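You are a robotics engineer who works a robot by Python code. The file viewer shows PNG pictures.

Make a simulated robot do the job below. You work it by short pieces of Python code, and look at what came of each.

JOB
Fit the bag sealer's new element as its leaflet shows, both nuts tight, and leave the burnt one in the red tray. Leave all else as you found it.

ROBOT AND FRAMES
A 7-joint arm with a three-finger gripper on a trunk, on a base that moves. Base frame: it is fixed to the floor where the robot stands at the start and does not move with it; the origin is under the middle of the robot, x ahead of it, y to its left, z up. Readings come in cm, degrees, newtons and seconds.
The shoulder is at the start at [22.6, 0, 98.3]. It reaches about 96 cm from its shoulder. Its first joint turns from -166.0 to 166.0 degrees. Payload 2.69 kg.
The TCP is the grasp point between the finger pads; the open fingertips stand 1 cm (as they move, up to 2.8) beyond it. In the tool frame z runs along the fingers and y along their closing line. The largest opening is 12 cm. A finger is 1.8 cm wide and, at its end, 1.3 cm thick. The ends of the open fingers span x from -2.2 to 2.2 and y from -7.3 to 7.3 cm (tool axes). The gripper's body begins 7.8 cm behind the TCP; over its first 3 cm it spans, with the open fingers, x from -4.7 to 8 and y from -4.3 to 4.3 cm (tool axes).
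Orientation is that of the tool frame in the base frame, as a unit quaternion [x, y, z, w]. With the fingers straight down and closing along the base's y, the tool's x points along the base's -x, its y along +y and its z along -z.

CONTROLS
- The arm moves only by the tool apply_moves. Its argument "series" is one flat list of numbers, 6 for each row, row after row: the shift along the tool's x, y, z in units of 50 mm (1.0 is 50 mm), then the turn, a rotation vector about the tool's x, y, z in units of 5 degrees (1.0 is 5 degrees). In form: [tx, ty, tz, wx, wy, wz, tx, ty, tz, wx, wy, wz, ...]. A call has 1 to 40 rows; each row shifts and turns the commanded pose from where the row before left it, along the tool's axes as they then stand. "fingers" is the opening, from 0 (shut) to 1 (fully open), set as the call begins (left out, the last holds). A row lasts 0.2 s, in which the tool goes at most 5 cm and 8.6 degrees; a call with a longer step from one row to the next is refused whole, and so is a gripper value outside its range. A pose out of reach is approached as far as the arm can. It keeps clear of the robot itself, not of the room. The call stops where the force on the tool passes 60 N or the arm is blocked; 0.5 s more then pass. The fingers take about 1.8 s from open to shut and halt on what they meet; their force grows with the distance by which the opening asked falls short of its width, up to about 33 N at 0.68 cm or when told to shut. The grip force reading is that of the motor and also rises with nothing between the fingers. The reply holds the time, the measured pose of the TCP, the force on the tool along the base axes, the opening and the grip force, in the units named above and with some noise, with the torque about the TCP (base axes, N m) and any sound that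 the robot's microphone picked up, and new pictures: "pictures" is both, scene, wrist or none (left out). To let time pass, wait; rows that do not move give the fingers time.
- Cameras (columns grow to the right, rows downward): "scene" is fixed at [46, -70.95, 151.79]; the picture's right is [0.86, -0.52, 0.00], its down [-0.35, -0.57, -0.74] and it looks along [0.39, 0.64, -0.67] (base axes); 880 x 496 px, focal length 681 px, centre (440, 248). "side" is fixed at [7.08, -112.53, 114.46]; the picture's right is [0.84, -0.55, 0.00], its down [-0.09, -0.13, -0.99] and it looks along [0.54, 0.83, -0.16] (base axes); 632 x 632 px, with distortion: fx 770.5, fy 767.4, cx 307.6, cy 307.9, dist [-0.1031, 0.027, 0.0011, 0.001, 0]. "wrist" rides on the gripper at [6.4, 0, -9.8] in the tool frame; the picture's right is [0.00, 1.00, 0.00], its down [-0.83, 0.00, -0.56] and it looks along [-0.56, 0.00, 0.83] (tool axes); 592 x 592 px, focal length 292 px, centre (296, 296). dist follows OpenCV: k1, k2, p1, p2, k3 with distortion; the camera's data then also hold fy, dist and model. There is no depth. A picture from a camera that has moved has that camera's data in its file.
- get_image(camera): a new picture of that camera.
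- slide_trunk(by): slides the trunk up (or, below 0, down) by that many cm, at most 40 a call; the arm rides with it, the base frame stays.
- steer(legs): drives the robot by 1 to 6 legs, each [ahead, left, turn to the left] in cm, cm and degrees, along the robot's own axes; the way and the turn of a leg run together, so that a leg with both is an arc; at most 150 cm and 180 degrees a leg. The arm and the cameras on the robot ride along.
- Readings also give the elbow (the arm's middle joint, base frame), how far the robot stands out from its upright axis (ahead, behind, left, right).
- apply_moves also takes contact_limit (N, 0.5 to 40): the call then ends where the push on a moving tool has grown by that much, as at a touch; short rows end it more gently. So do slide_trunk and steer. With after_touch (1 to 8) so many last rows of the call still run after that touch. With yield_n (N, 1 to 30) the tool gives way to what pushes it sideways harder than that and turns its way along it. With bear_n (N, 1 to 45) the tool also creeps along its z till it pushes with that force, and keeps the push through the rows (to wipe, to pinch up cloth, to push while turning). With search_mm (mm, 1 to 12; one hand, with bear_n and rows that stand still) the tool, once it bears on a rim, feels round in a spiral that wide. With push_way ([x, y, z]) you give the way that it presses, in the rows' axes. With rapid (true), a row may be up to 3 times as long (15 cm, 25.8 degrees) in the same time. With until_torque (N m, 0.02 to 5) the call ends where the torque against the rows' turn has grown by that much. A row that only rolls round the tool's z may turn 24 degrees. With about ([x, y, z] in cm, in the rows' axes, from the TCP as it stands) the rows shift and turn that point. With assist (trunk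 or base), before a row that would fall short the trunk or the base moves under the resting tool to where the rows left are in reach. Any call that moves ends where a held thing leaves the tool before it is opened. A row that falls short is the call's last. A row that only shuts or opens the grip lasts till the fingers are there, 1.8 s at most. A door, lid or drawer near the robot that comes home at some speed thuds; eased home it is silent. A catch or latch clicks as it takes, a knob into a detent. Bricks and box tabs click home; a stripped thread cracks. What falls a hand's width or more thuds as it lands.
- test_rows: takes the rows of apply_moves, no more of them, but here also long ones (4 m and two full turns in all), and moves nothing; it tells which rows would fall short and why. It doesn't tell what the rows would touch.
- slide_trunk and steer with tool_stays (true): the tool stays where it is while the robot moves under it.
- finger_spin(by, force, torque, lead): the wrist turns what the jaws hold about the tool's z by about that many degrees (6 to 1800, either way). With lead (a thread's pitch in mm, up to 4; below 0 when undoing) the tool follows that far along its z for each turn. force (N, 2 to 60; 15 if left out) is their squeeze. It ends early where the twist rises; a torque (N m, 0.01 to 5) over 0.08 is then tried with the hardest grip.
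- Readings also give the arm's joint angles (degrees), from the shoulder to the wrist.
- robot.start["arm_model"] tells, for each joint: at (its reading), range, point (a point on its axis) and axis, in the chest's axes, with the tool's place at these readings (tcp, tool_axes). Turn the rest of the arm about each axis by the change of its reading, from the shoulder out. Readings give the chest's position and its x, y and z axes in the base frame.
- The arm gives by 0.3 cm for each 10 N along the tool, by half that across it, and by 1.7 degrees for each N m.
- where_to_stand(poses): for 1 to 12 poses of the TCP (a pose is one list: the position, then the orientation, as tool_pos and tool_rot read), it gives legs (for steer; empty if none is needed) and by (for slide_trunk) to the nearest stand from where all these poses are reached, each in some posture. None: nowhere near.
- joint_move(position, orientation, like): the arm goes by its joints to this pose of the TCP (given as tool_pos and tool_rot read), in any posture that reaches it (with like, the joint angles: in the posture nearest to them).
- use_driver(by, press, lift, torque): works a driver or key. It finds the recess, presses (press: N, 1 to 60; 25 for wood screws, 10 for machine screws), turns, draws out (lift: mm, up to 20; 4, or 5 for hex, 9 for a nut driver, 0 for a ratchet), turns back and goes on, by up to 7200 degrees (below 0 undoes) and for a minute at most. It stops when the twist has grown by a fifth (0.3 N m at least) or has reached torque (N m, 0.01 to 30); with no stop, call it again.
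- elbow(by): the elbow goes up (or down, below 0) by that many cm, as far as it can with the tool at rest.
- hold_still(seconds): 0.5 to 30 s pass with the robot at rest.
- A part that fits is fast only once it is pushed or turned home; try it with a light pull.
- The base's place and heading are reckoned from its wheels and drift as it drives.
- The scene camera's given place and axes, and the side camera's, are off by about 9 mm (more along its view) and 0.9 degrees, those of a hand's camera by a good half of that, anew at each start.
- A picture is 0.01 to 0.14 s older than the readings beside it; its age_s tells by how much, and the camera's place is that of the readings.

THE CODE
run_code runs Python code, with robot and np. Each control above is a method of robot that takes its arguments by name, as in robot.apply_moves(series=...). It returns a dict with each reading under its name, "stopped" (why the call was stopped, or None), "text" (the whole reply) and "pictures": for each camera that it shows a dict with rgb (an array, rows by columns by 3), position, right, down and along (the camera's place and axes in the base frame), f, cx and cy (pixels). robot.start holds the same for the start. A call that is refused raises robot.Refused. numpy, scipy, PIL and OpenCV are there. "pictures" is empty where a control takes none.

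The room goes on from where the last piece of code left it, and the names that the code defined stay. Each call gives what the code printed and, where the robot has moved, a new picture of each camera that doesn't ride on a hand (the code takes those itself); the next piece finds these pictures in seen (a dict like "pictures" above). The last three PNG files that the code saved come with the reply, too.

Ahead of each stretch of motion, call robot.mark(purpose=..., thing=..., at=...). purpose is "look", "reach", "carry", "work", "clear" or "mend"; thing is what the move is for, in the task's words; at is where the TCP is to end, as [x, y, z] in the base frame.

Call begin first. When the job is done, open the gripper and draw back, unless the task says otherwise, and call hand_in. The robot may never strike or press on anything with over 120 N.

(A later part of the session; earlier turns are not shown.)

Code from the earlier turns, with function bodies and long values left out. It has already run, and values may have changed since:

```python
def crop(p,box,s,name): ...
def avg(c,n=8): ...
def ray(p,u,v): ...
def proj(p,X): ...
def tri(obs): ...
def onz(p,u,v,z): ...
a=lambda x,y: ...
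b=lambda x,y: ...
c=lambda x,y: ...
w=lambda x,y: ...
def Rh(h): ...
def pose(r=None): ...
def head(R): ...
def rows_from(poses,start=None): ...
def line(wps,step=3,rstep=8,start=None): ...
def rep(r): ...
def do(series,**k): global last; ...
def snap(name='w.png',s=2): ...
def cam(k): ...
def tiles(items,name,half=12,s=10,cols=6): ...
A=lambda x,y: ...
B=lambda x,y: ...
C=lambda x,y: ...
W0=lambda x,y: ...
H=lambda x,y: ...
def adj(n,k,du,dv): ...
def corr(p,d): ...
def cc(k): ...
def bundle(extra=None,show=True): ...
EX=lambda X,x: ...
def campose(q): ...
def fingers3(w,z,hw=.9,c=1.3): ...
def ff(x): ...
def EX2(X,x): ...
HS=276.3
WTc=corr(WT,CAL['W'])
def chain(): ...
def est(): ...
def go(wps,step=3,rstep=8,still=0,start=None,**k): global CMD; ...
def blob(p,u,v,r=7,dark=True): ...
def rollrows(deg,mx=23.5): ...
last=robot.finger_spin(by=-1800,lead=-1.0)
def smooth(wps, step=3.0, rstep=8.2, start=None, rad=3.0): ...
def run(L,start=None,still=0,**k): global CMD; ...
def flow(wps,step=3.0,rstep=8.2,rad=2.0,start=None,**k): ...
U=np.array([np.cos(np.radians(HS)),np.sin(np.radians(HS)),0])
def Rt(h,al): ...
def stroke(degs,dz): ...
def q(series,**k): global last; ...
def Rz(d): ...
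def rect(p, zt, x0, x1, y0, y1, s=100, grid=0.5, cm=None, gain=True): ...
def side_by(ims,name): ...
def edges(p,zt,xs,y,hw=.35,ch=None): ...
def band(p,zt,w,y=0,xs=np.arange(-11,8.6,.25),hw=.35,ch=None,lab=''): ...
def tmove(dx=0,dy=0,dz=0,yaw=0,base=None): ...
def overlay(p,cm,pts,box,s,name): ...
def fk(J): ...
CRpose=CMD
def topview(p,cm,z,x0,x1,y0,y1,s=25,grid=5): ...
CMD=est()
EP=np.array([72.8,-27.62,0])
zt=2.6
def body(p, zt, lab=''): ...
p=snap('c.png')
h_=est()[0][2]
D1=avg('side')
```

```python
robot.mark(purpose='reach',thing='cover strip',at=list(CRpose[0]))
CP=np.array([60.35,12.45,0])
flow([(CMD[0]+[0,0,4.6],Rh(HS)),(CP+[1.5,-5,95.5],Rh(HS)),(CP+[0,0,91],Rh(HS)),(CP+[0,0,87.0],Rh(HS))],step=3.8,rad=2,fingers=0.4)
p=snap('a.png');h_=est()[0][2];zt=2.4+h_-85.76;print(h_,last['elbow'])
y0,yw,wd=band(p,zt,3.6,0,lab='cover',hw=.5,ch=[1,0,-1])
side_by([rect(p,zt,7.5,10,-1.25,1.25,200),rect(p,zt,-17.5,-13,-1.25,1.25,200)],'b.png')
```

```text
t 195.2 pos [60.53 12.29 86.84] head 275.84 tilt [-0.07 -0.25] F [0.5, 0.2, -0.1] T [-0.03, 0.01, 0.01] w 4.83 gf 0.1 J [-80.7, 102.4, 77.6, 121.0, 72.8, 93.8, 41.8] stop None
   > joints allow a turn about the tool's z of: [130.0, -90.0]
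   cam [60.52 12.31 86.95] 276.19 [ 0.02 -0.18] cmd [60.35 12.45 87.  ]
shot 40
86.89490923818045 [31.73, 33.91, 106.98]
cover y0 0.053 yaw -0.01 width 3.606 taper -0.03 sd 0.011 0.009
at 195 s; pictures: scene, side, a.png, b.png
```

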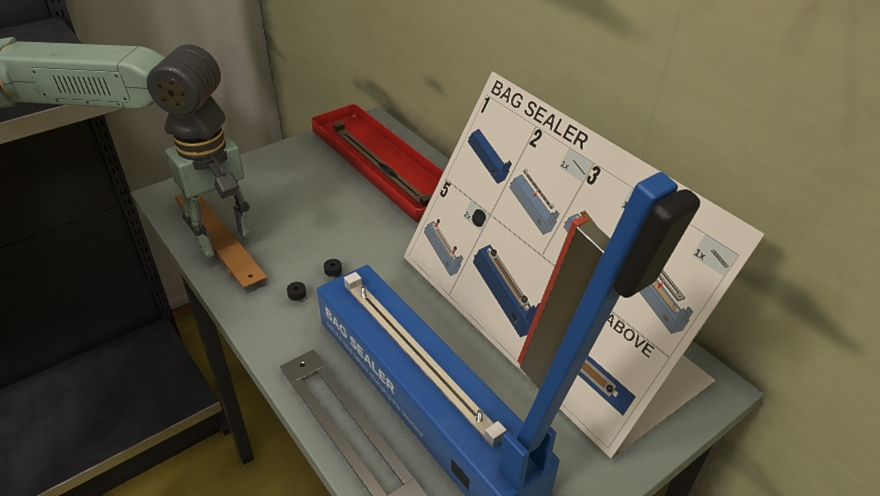

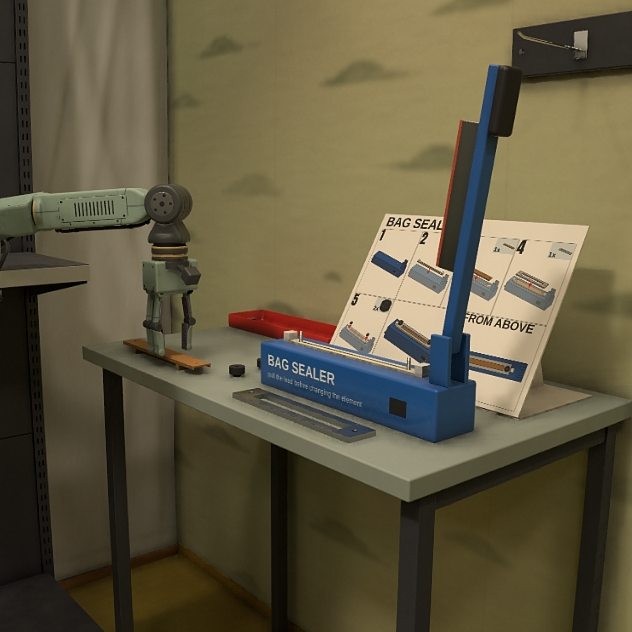

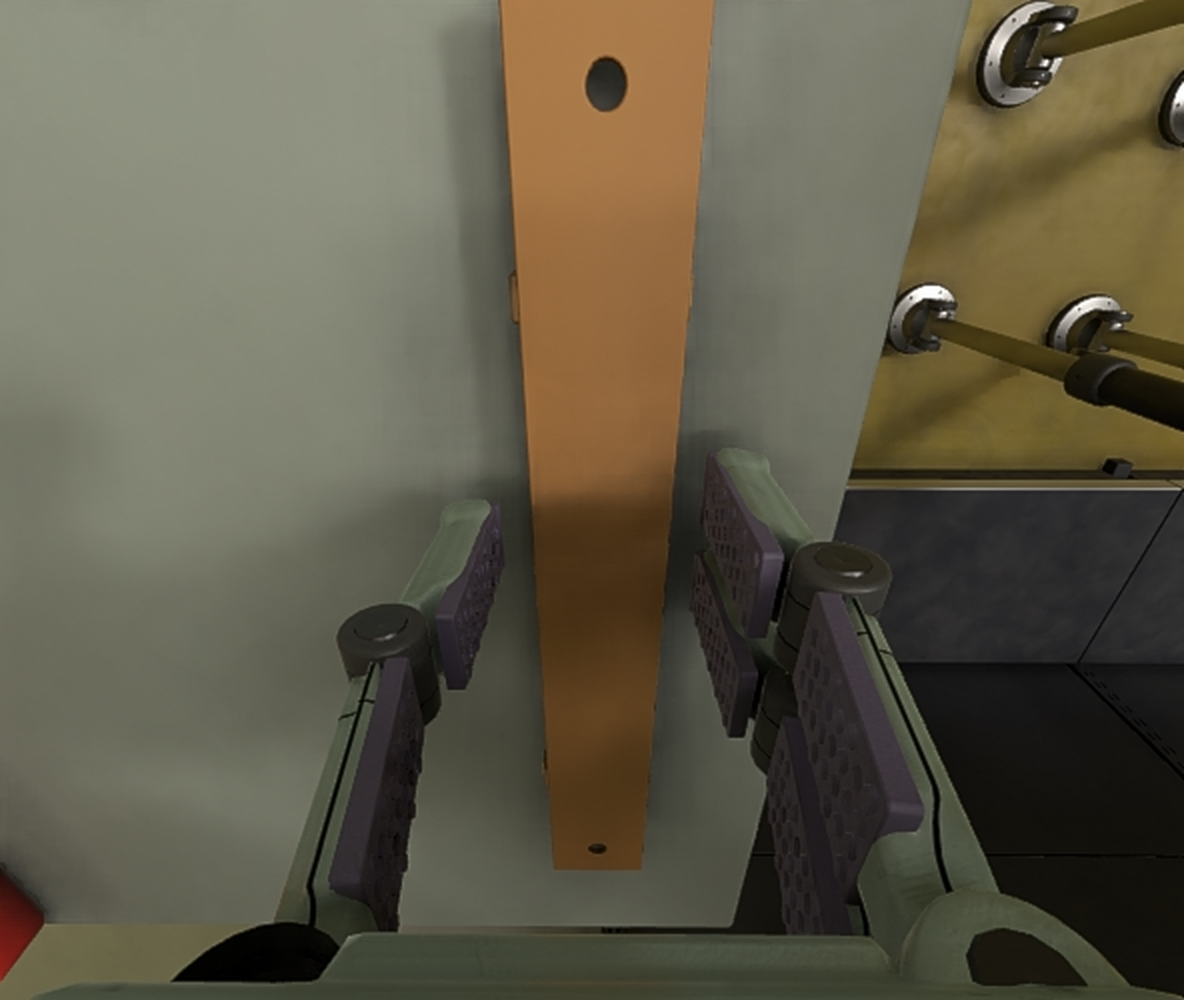

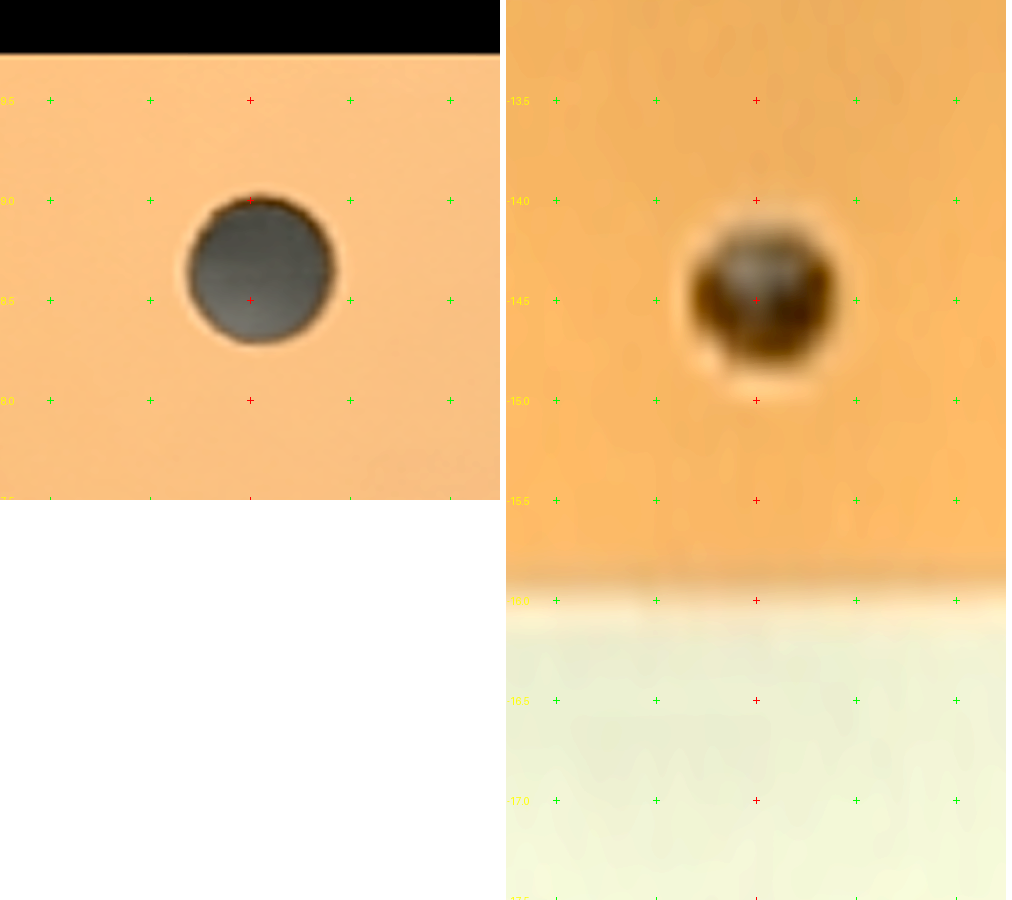

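```python
XS=np.r_[np.arange(-14,-8,.25),np.arange(3,9,.25)]
go([tmove(-.05,.04,zt-2.4)],step=.45)
do([0.]*6,fingers=0.255)
p=snap('c.png');zt=2.4;y0,yw,wd=band(p,zt,3.6,0,lab='cover',xs=XS,ch=[1,0,-1])
hx=onz(WTc,*blob(p,*proj(WTc,[8.7,0,zt])[0],r=21),zt);print(hx)
assert abs(wd-3.6)<.04 and last['finger_force']>12
EP=np.array([72.85,-27.55,0])-U*(hx[0]-8.7)
robot.mark(purpose='carry',thing='cover strip',at=list(EP+[0,0,91.9]))
flow([(CMD[0]+[0,0,6],Rh(HS)),([62.5,9,96],Rh(HS)),(EP+[0,0,96.3]-U*1.5,Rh(HS-.15)),(EP+[0,0,94.4],Rh(HS-.15))],step=3.3,rad=2,still=1)
p=snap('a.png');h_=est()[0][2];print(h_)
band(p,zt,3.6,0,lab='cover',xs=XS,ch=[1,0,-1]);body(p,h_-88.7)
side_by([rect(p,zt,7.5,10,-1.25,1.25,200),rect(p,h_-90.95,7.5,10,-1.25,1.25,200),rect(p,zt,-17.5,-13,-1.25,1.25,200)],'b.png')
D1=avg('side');crop(D1,(275,305,440,385),9,'c.png')
```

```text
t 196.2 pos [60.56 12.39 85.64] head 275.92 tilt [-0.07 -0.25] F [0.0, 0.4, 1.0] T [0.01, -0.02, -0.01] w 4.83 gf 0.0 J [-80.9, 101.5, 79.1, 121.7, 74.4, 92.9, 41.7] stop None
   > joints allow a turn about the tool's z of: [130.0, -100.0]
   cam [60.46 12.39 85.44] 276.18 [ 0.07 -0.15] cmd [60.3  12.5  85.87]
t 197.4 pos [60.45 12.45 85.64] head 275.92 tilt [-0.07 -0.25] F [0.1, 0.4, 0.0] T [0.02, 0.03, -0.02] w 3.59 gf 20.0 J [-81.0, 101.6, 79.0, 121.7, 74.3, 92.9, 41.7] stop None
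   > mean force: [-0.1, -0.03, 0.51]
   > joints allow a turn about the tool's z of: [130.0, -100.0]
shot 41
cover y0 0.013 yaw 0.05 width 3.644 taper 0.02 sd 0.009 0.011
[8.85 0.03 2.4 ]
Traceback (most recent call last):
  File "code50", line 7, in <module>
    assert abs(wd-3.6)<.04 and last['finger_force']>12
           ^^^^^^^^^^^^^^^^^^^^^^^^^^^^^^^^^^^^^^^^^^^
AssertionError
at 197 s; pictures: scene, side, c.png
```

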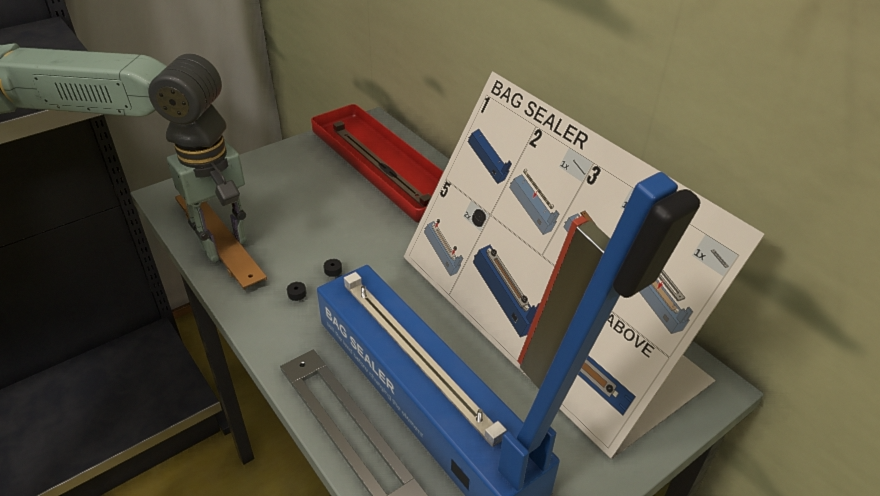

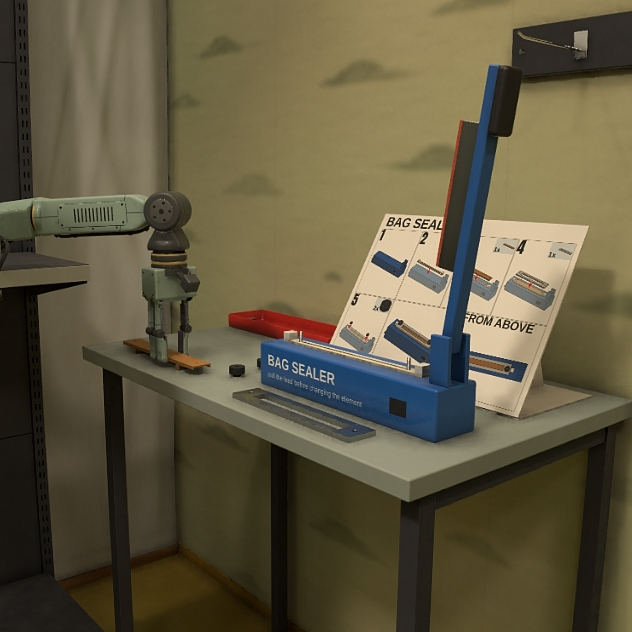

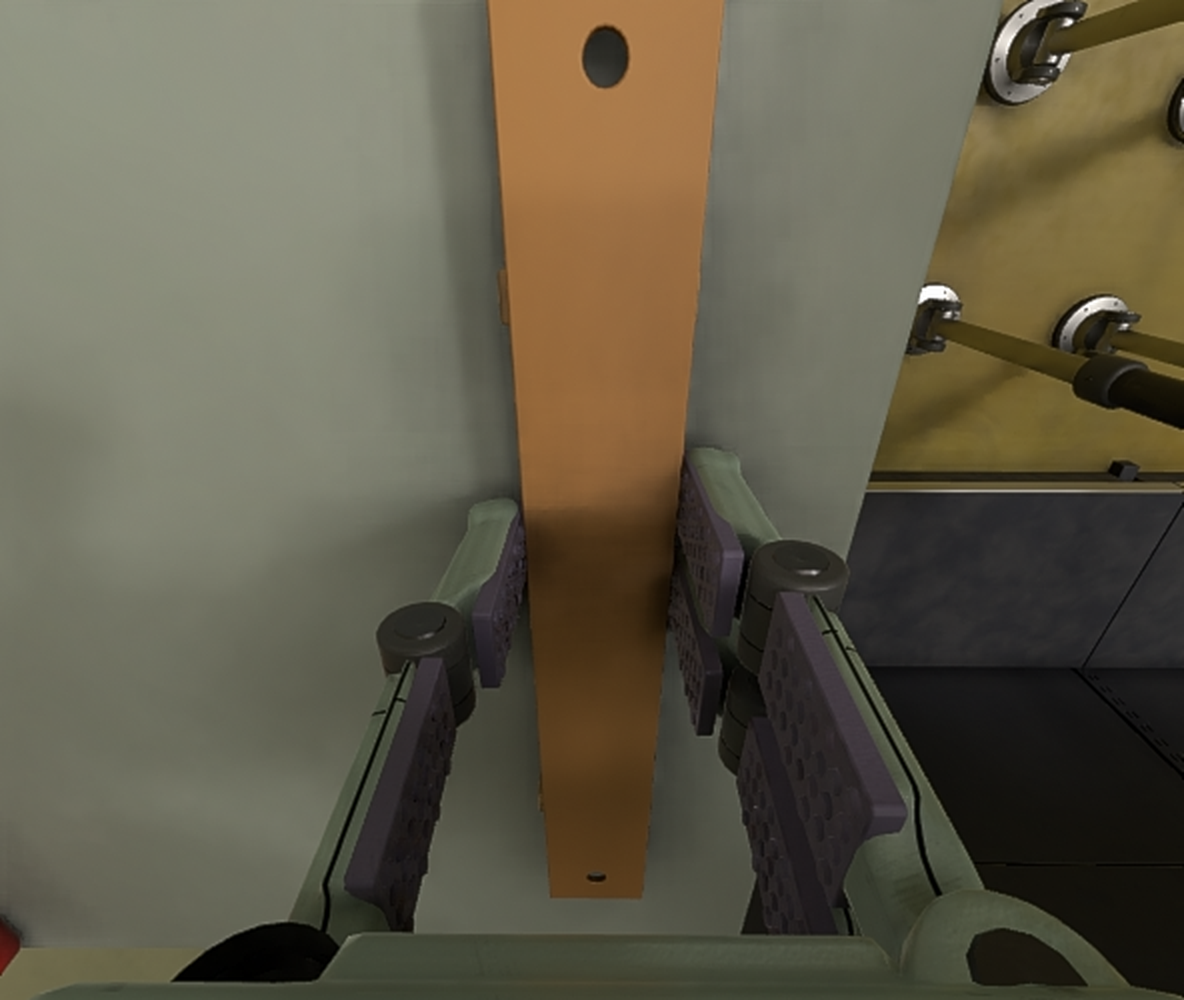

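```python
zt=2.27;hx=onz(WTc,*blob(p,*proj(WTc,[8.8,0,zt])[0],r=21),zt);print(hx)
EP=np.array([72.85,-27.55,0])-U*(hx[0]-8.7)
robot.mark(purpose='carry',thing='cover strip',at=list(EP+[0,0,91.9]))
flow([(CMD[0]+[0,0,6],Rh(HS)),([61.5,10,96],Rh(HS)),(EP+[0,0,96.5]-U*.8,Rh(HS-.05)),(EP+[0,0,94.4],Rh(HS-.05))],step=3.3,rad=2,still=1)
p=snap('a.png');h_=est()[0][2];print(h_)
band(p,zt,3.6,0,lab='cover',xs=XS,ch=[1,0,-1]);body(p,h_-88.7)
side_by([rect(p,zt,7.5,10,-1.25,1.25,200),rect(p,h_-90.95,7.5,10,-1.25,1.25,200),rect(p,zt,-17.5,-13,-1.25,1.25,200)],'b.png')
D1=avg('side');crop(D1,(275,305,440,385),9,'c.png')
```

```text
[8.83 0.03 2.27]
t 201.5 pos [ 72.74 -27.34  94.32] head 275.91 tilt [ 0.09 -0.24] F [-0.2, 0.0, 0.7] T [-0.01, 0.03, 0.01] w 3.59 gf 18.8 J [-13.1, 112.5, 87.7, 78.3, 68.3, 96.4, 17.1] stop None
   > joints allow a turn about the tool's z of: [150.0, -190.0]
   cam [ 72.72 -27.46  94.31] 276.24 [-0.   -0.15] cmd [ 72.84 -27.42  94.4 ]
shot 42
94.31687035647448
cover y0 0.009 yaw 0.04 width 3.621 taper -0.01 sd 0.010 0.009
 yR -0.014 yL -0.005 yaw -0.02 width 7.85 taper 0.11 sd 0.007 0.005 n 29 28
at 201 s; pictures: scene, side, a.png, b.png, c.png
```

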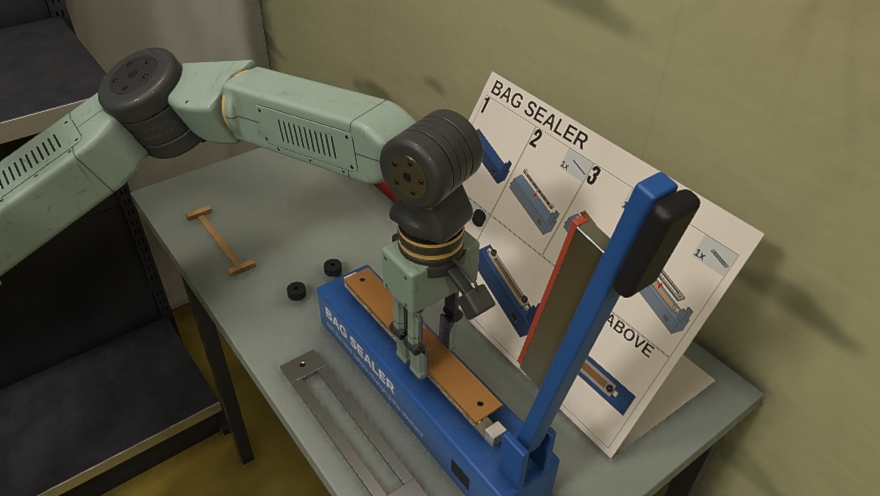

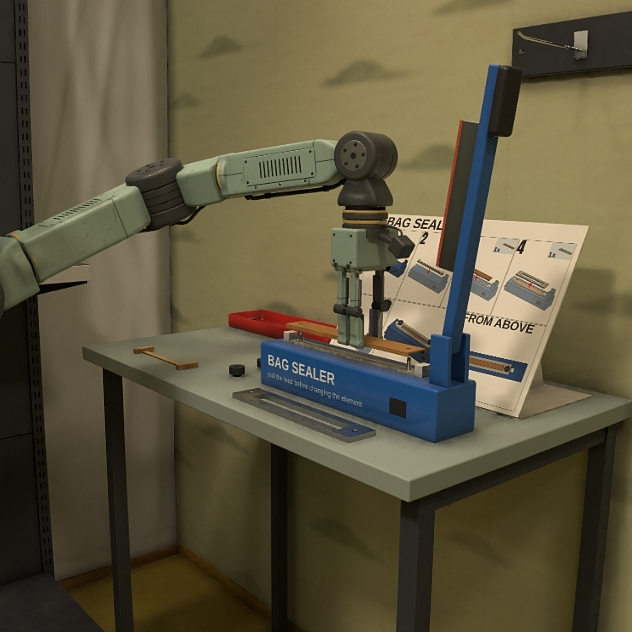

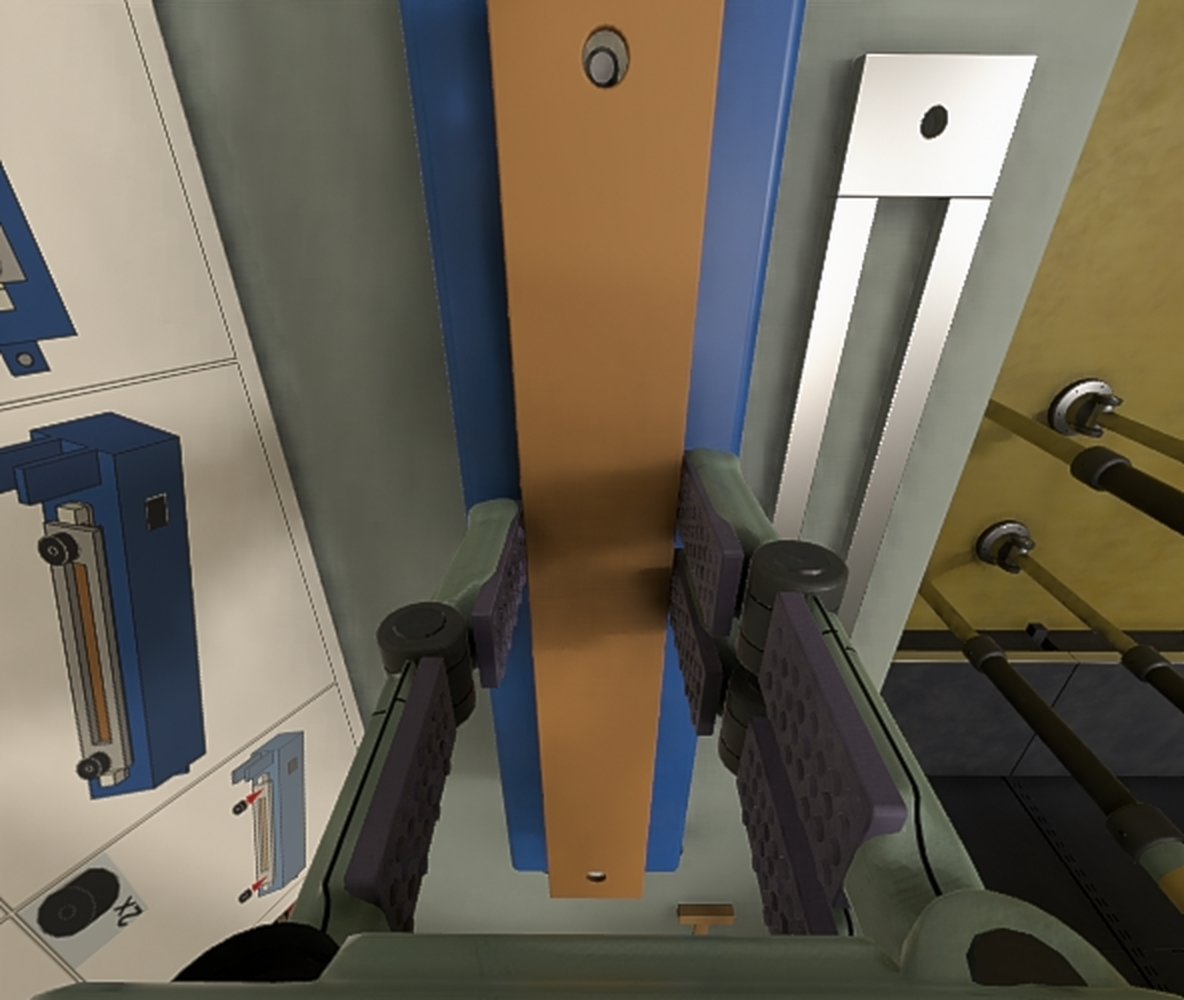

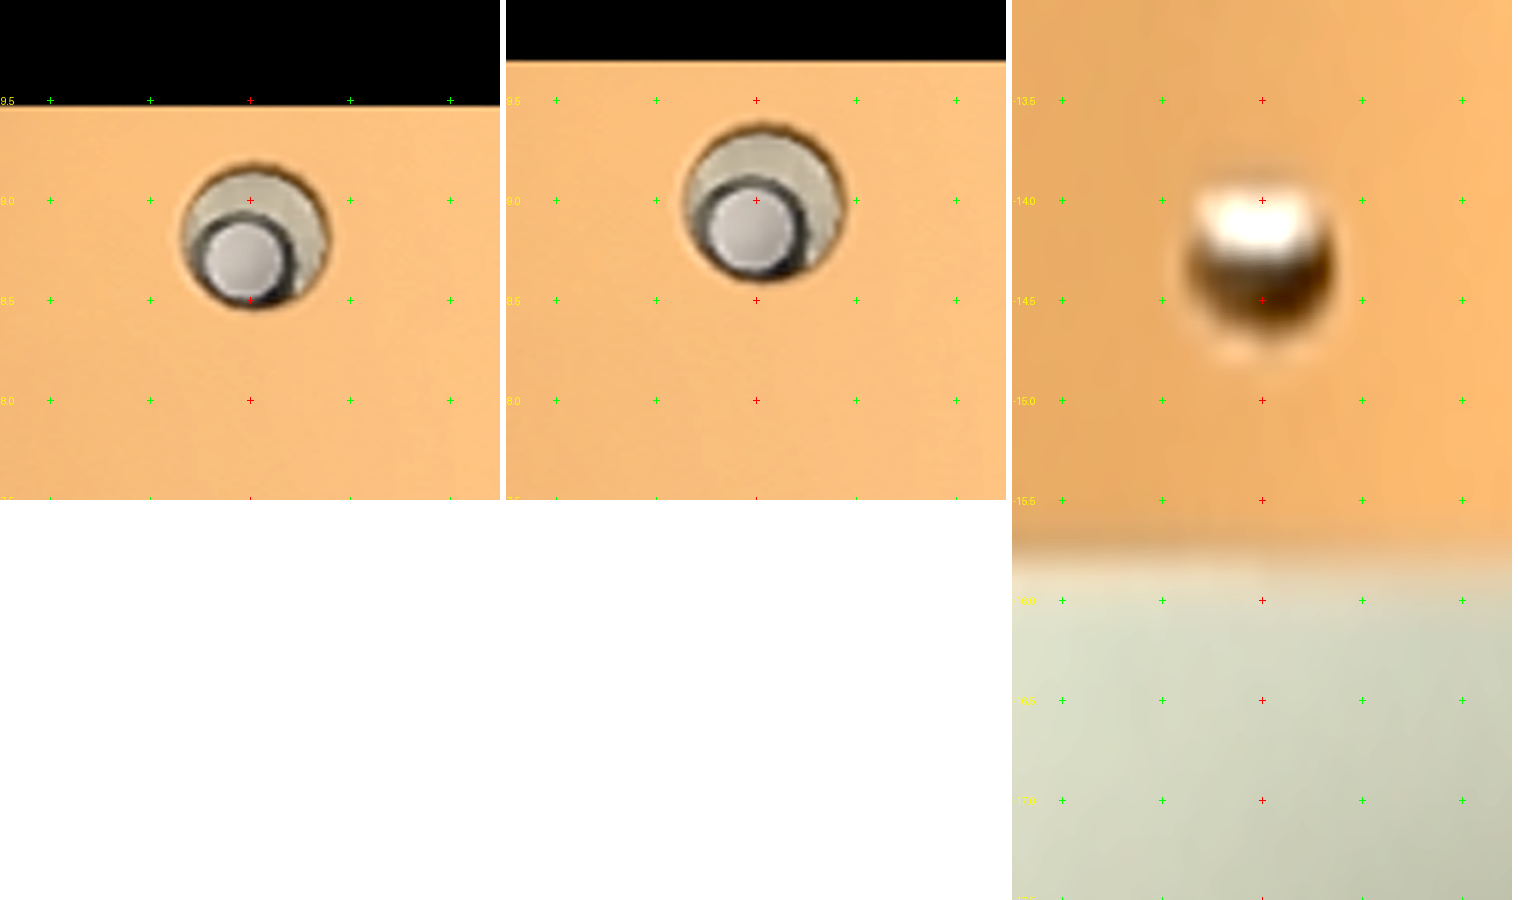

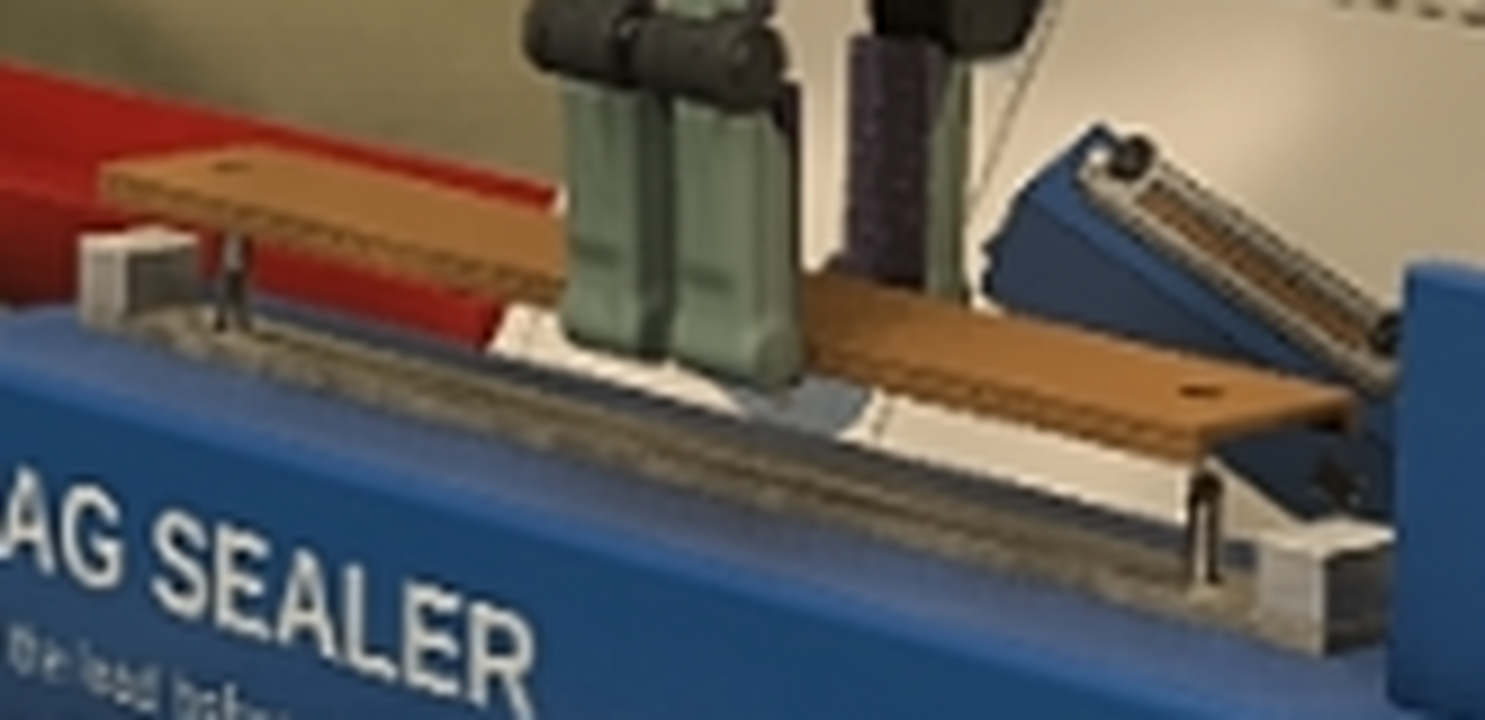

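```python
go([(*tmove(.02,0,.6),.3),(*tmove(.02,0,1.55),.15)],contact_limit=4)
p=snap('a.png');h_=est()[0][2];print(h_)
band(p,zt,3.6,0,lab='cover',xs=XS,ch=[1,0,-1]);body(p,h_-88.7)
side_by([rect(p,zt,7.5,10,-1.25,1.25,200),rect(p,zt,-17.5,-13,-1.25,1.25,200)],'b.png')
D1=avg('side');crop(D1,(275,305,440,385),9,'a.png')
```

```text
t 203.8 pos [ 72.94 -27.57  92.77] head 275.92 tilt [-0.07 -0.25] F [-0.2, -0.4, -0.4] T [-0.06, 0.0, -0.01] w 3.59 gf 19.2 J [-13.2, 111.4, 88.5, 79.3, 69.1, 95.1, 16.7] stop None
   > joints allow a turn about the tool's z of: [150.0, -190.0]
   cam [ 72.93 -27.52  92.62] 276.18 [ 0.08 -0.16] cmd [ 72.84 -27.44  92.85]
shot 43
92.6955375541051
cover y0 0.009 yaw 0.03 width 3.622 taper -0.02 sd 0.010 0.009
 yR 0.083 yL 0.088 yaw -0.01 width 7.79 taper 0.08 sd 0.007 0.004 n 45 47
at 204 s; pictures: scene, side, b.png, a.png
```

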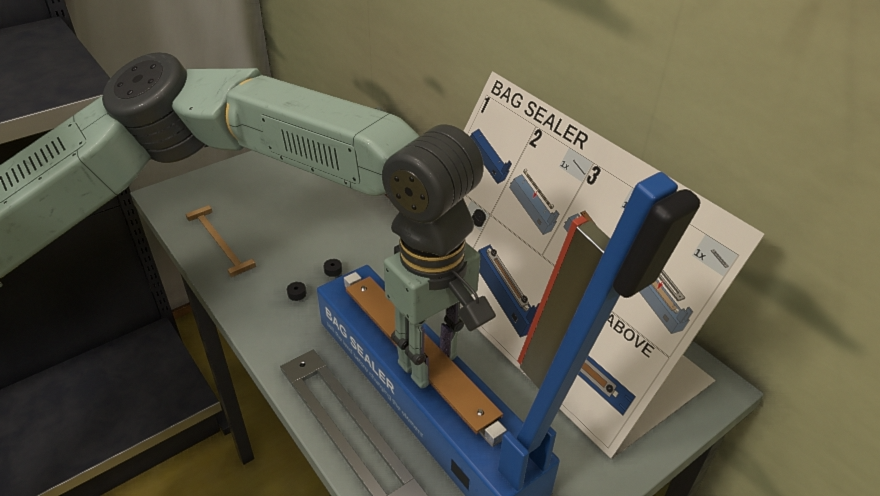

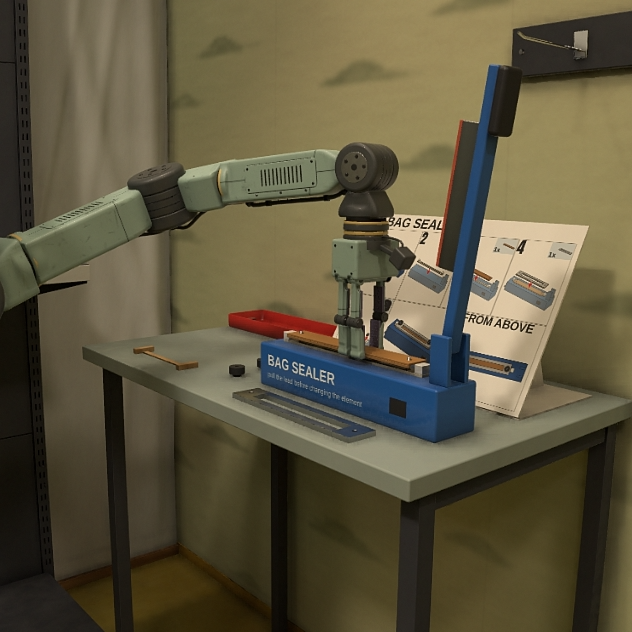

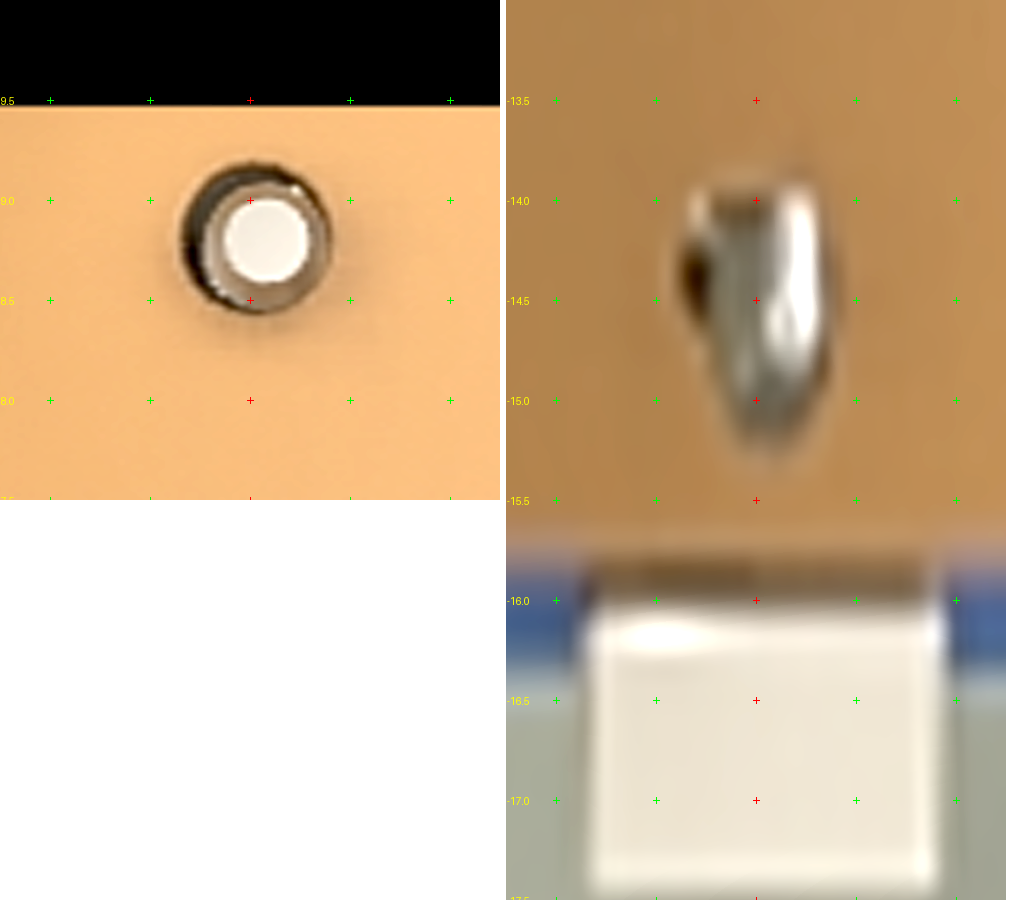

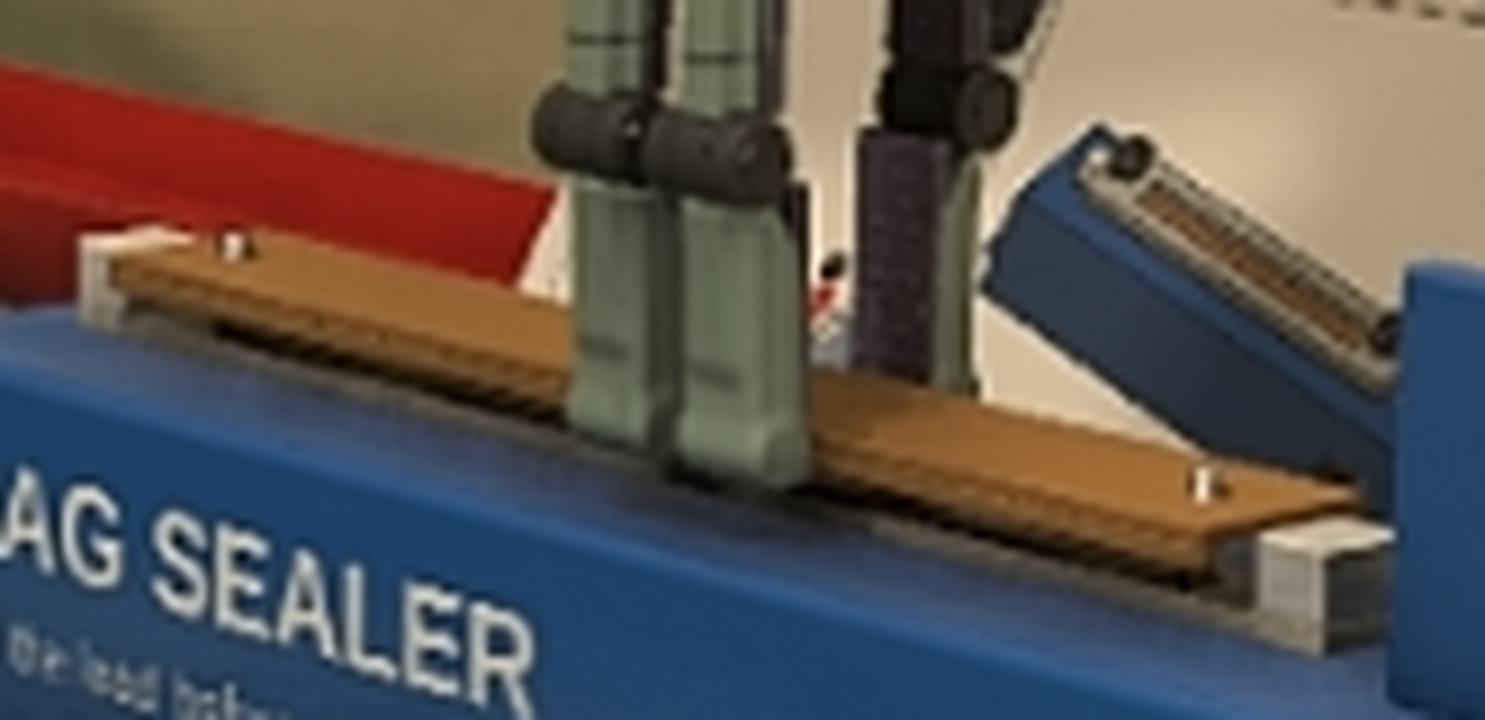

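```python
go([(*tmove(-.05,.06,.5),.25),(*tmove(-.05,.06,1.25),.1)],contact_limit=3)
robot.mark(purpose='clear',thing='cover strip',at=list(CMD[0]+[0,0,3]))
do([0.]*6,fingers=0.5)
p=snap('c.png');h_=est()[0][2];print(h_);zt=2.37
band(p,zt,3.6,0,lab='cover',xs=XS,ch=[1,0,-1]);body(p,h_-88.7)
band(cam(23),zt,3.6,0,lab='before',xs=XS,ch=[1,0,-1]);body(cam(23),h_-88.7)
side_by([rect(p,zt,7.5,10,-1.25,1.25,200),rect(p,zt,-17.5,-13,-1.25,1.25,200),rect(cam(23),zt,-17.5,-13,-1.25,1.25,200)],'b.png')
D1=avg('side');crop(D1,(275,305,440,385),9,'a.png')
```

```text
t 206.4 pos [ 72.79 -27.47  91.85] head 275.92 tilt [-0.07 -0.25] F [0.9, -0.7, 0.3] T [0.01, 0.05, 0.0] w 3.59 gf 19.0 J [-13.7, 110.9, 88.8, 80.4, 69.5, 94.3, 16.3] stop stopped in row 10: the force on the tool changed by as much as was asked; the commanded pose now lies on the row's line, as far along as the tool got
   > joints allow a turn about the tool's z of: [150.0, -190.0]
   > stopped in row 10: the force on the tool changed by as much as was asked; the commanded pose now lies on the row's line, as far along as the tool got
   cam [ 72.75 -27.48  91.82] 276.30 [ 0.   -0.15] cmd [ 72.77 -27.48  91.84]
t 207.2 pos [ 72.79 -27.47  91.85] head 275.92 tilt [-0.07 -0.25] F [-0.3, -0.2, -0.5] T [-0.01, 0.0, 0.01] w 5.96 gf 0.1 J [-13.7, 110.8, 88.8, 80.4, 69.5, 94.3, 16.3] stop None
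   > mean force: [0.34, -0.14, -0.06]
   > joints allow a turn about the tool's z of: [150.0, -190.0]
shot 44
91.83174448052304
cover y0 0.003 yaw 0.24 width 3.607 taper -0.08 sd 0.008 0.008
 yR -0.029 yL -0.016 yaw -0.03 width 7.80 taper 0.11 sd 0.006 0.004 n 57 57
before y0 0.005 yaw -0.02 width 3.609 taper -0.06 sd 0.008 0.011
 yR 0.063 yL 0.044 yaw 0.05 width 7.81 taper 0.12 sd 0.006 0.004 n 54 57
at 207 s; pictures: scene, side, c.png, b.png, a.png
```

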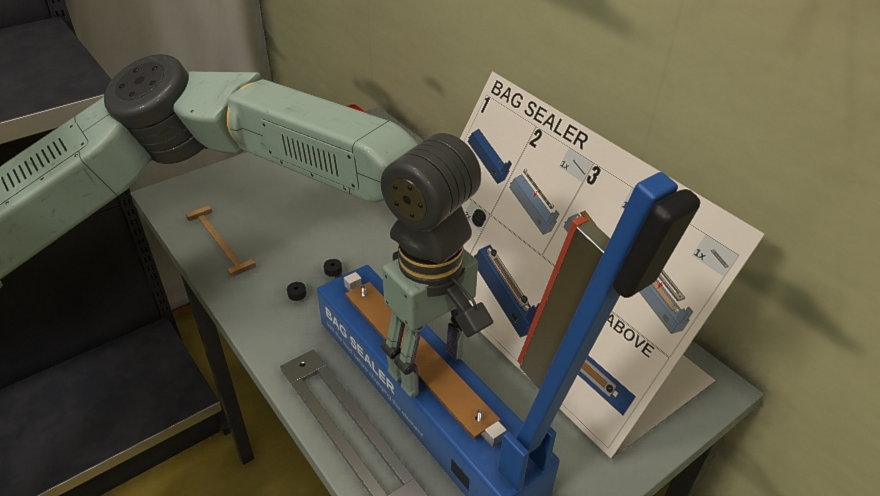

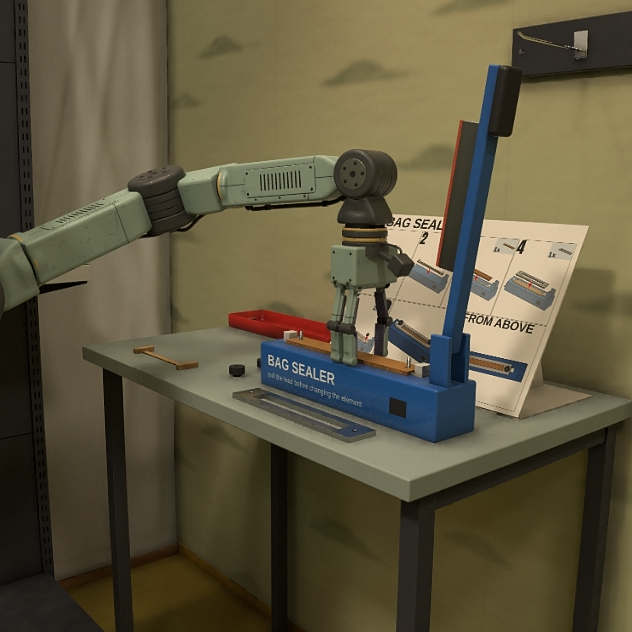

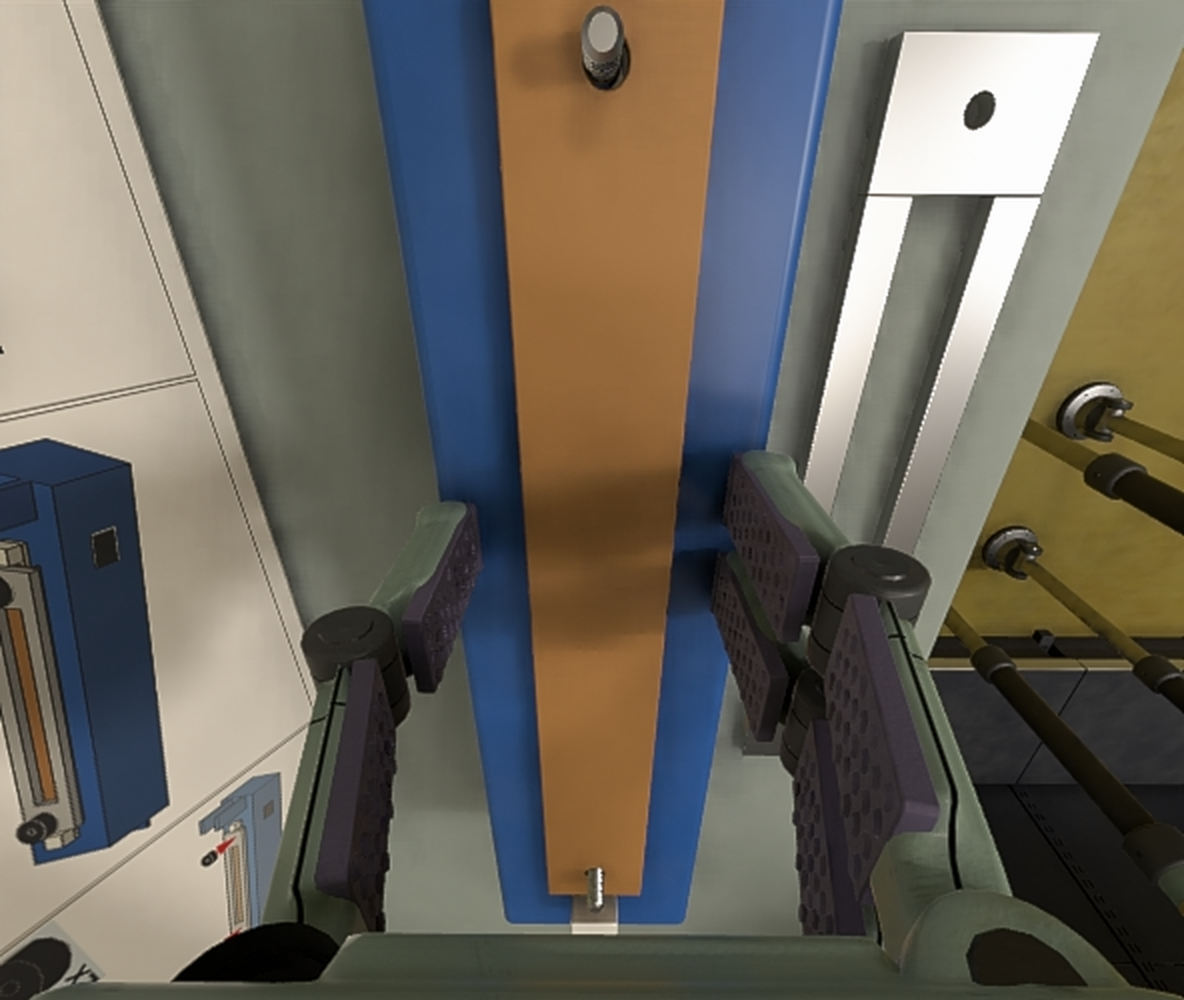

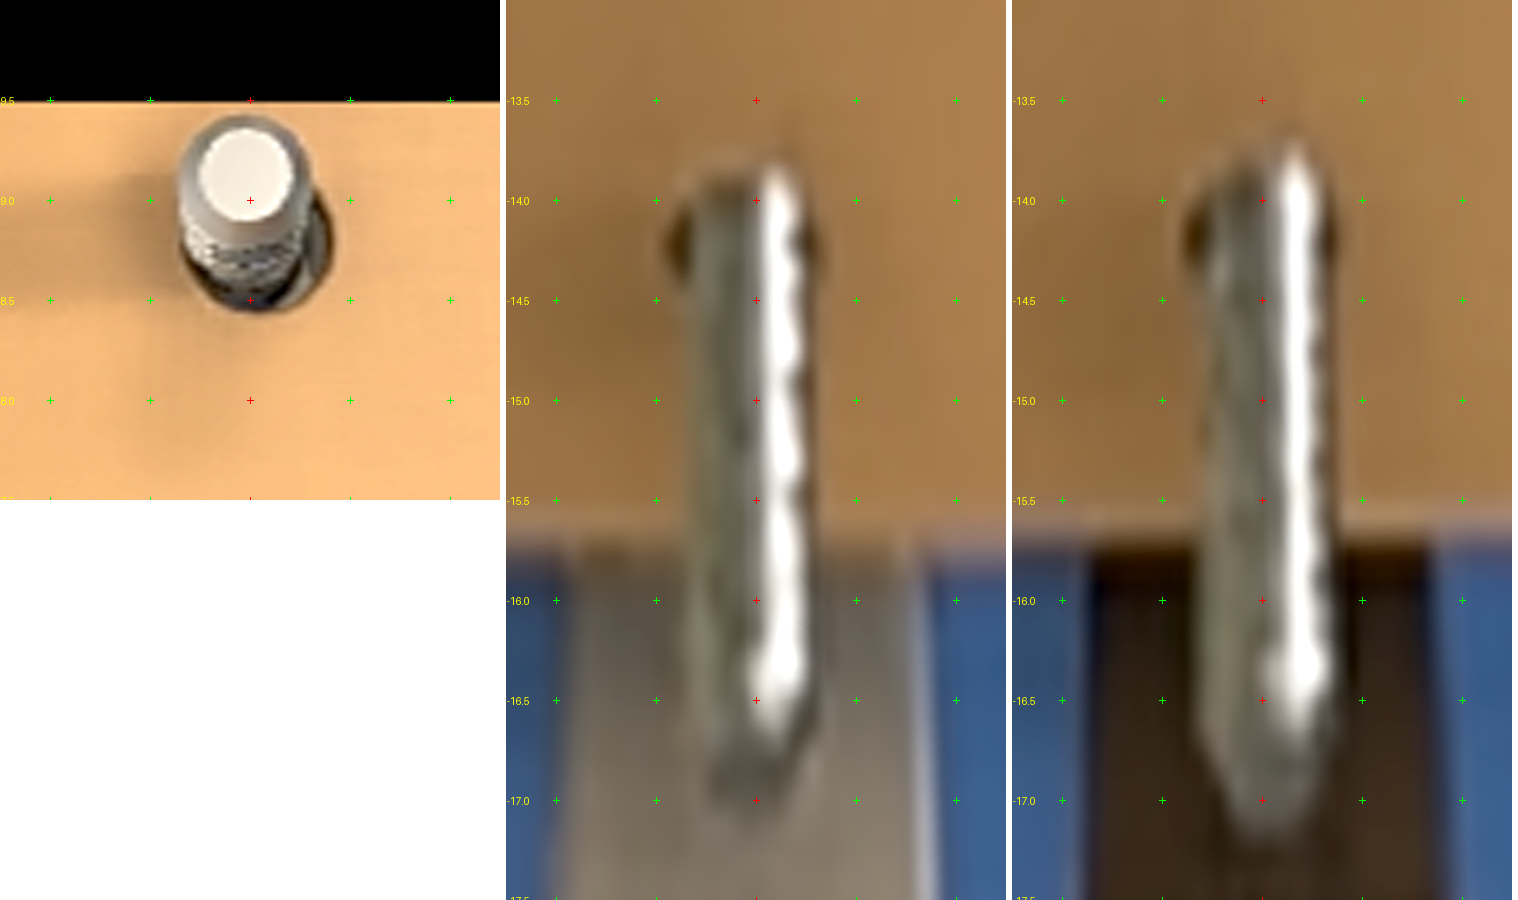

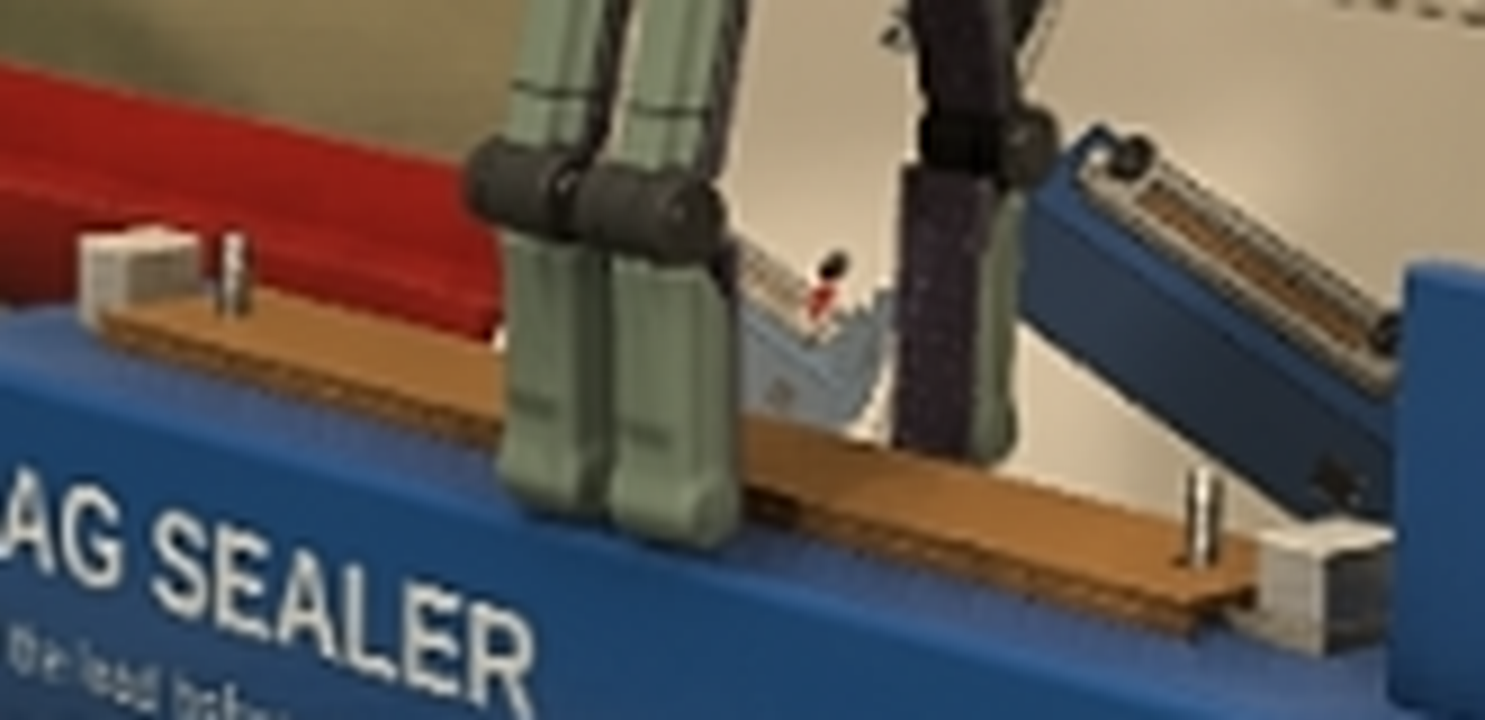

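```python
FP_=np.array([63.1,-28.6,0])
robot.mark(purpose='reach',thing='clamp frame',at=list(FP_+[0,0,85.05]))
flow([(CMD[0]+[0,0,3.2],Rh(HS)),(FP_+[0,0,95.0],Rh(HS-.3)),(FP_+[0,0,86.2],Rh(HS-.3))],step=3,rad=1.8)
p=snap('a.png');h_=est()[0][2];zt=h_-82.72;print(h_)
y0,yw,wd=band(p,zt,4.8,0,lab='frame',hw=.4,xs=XS)
side_by([rect(p,zt,7.5,10,-1.25,1.25,200),rect(p,zt,-17.5,-13,-1.25,1.25,200)],'b.png')
```

```text
t 209.7 pos [ 63.02 -28.52  86.2 ] head 275.92 tilt [-0.07 -0.25] F [0.7, 0.6, -0.2] T [-0.02, -0.01, 0.0] w 5.96 gf 0.2 J [-17.7, 106.6, 86.7, 102.2, 73.1, 89.4, -0.9] stop None
   > joints allow a turn about the tool's z of: [170.0, -170.0]
   cam [ 63.22 -28.6   86.27] 276.23 [ 0.06 -0.12] cmd [ 63.1 -28.6  86.2]
shot 45
86.23314350538121
frame y0 -0.059 yaw 0.29 width 4.687 taper -0.09 sd 0.011 0.010
at 210 s; pictures: scene, side, a.png, b.png
```

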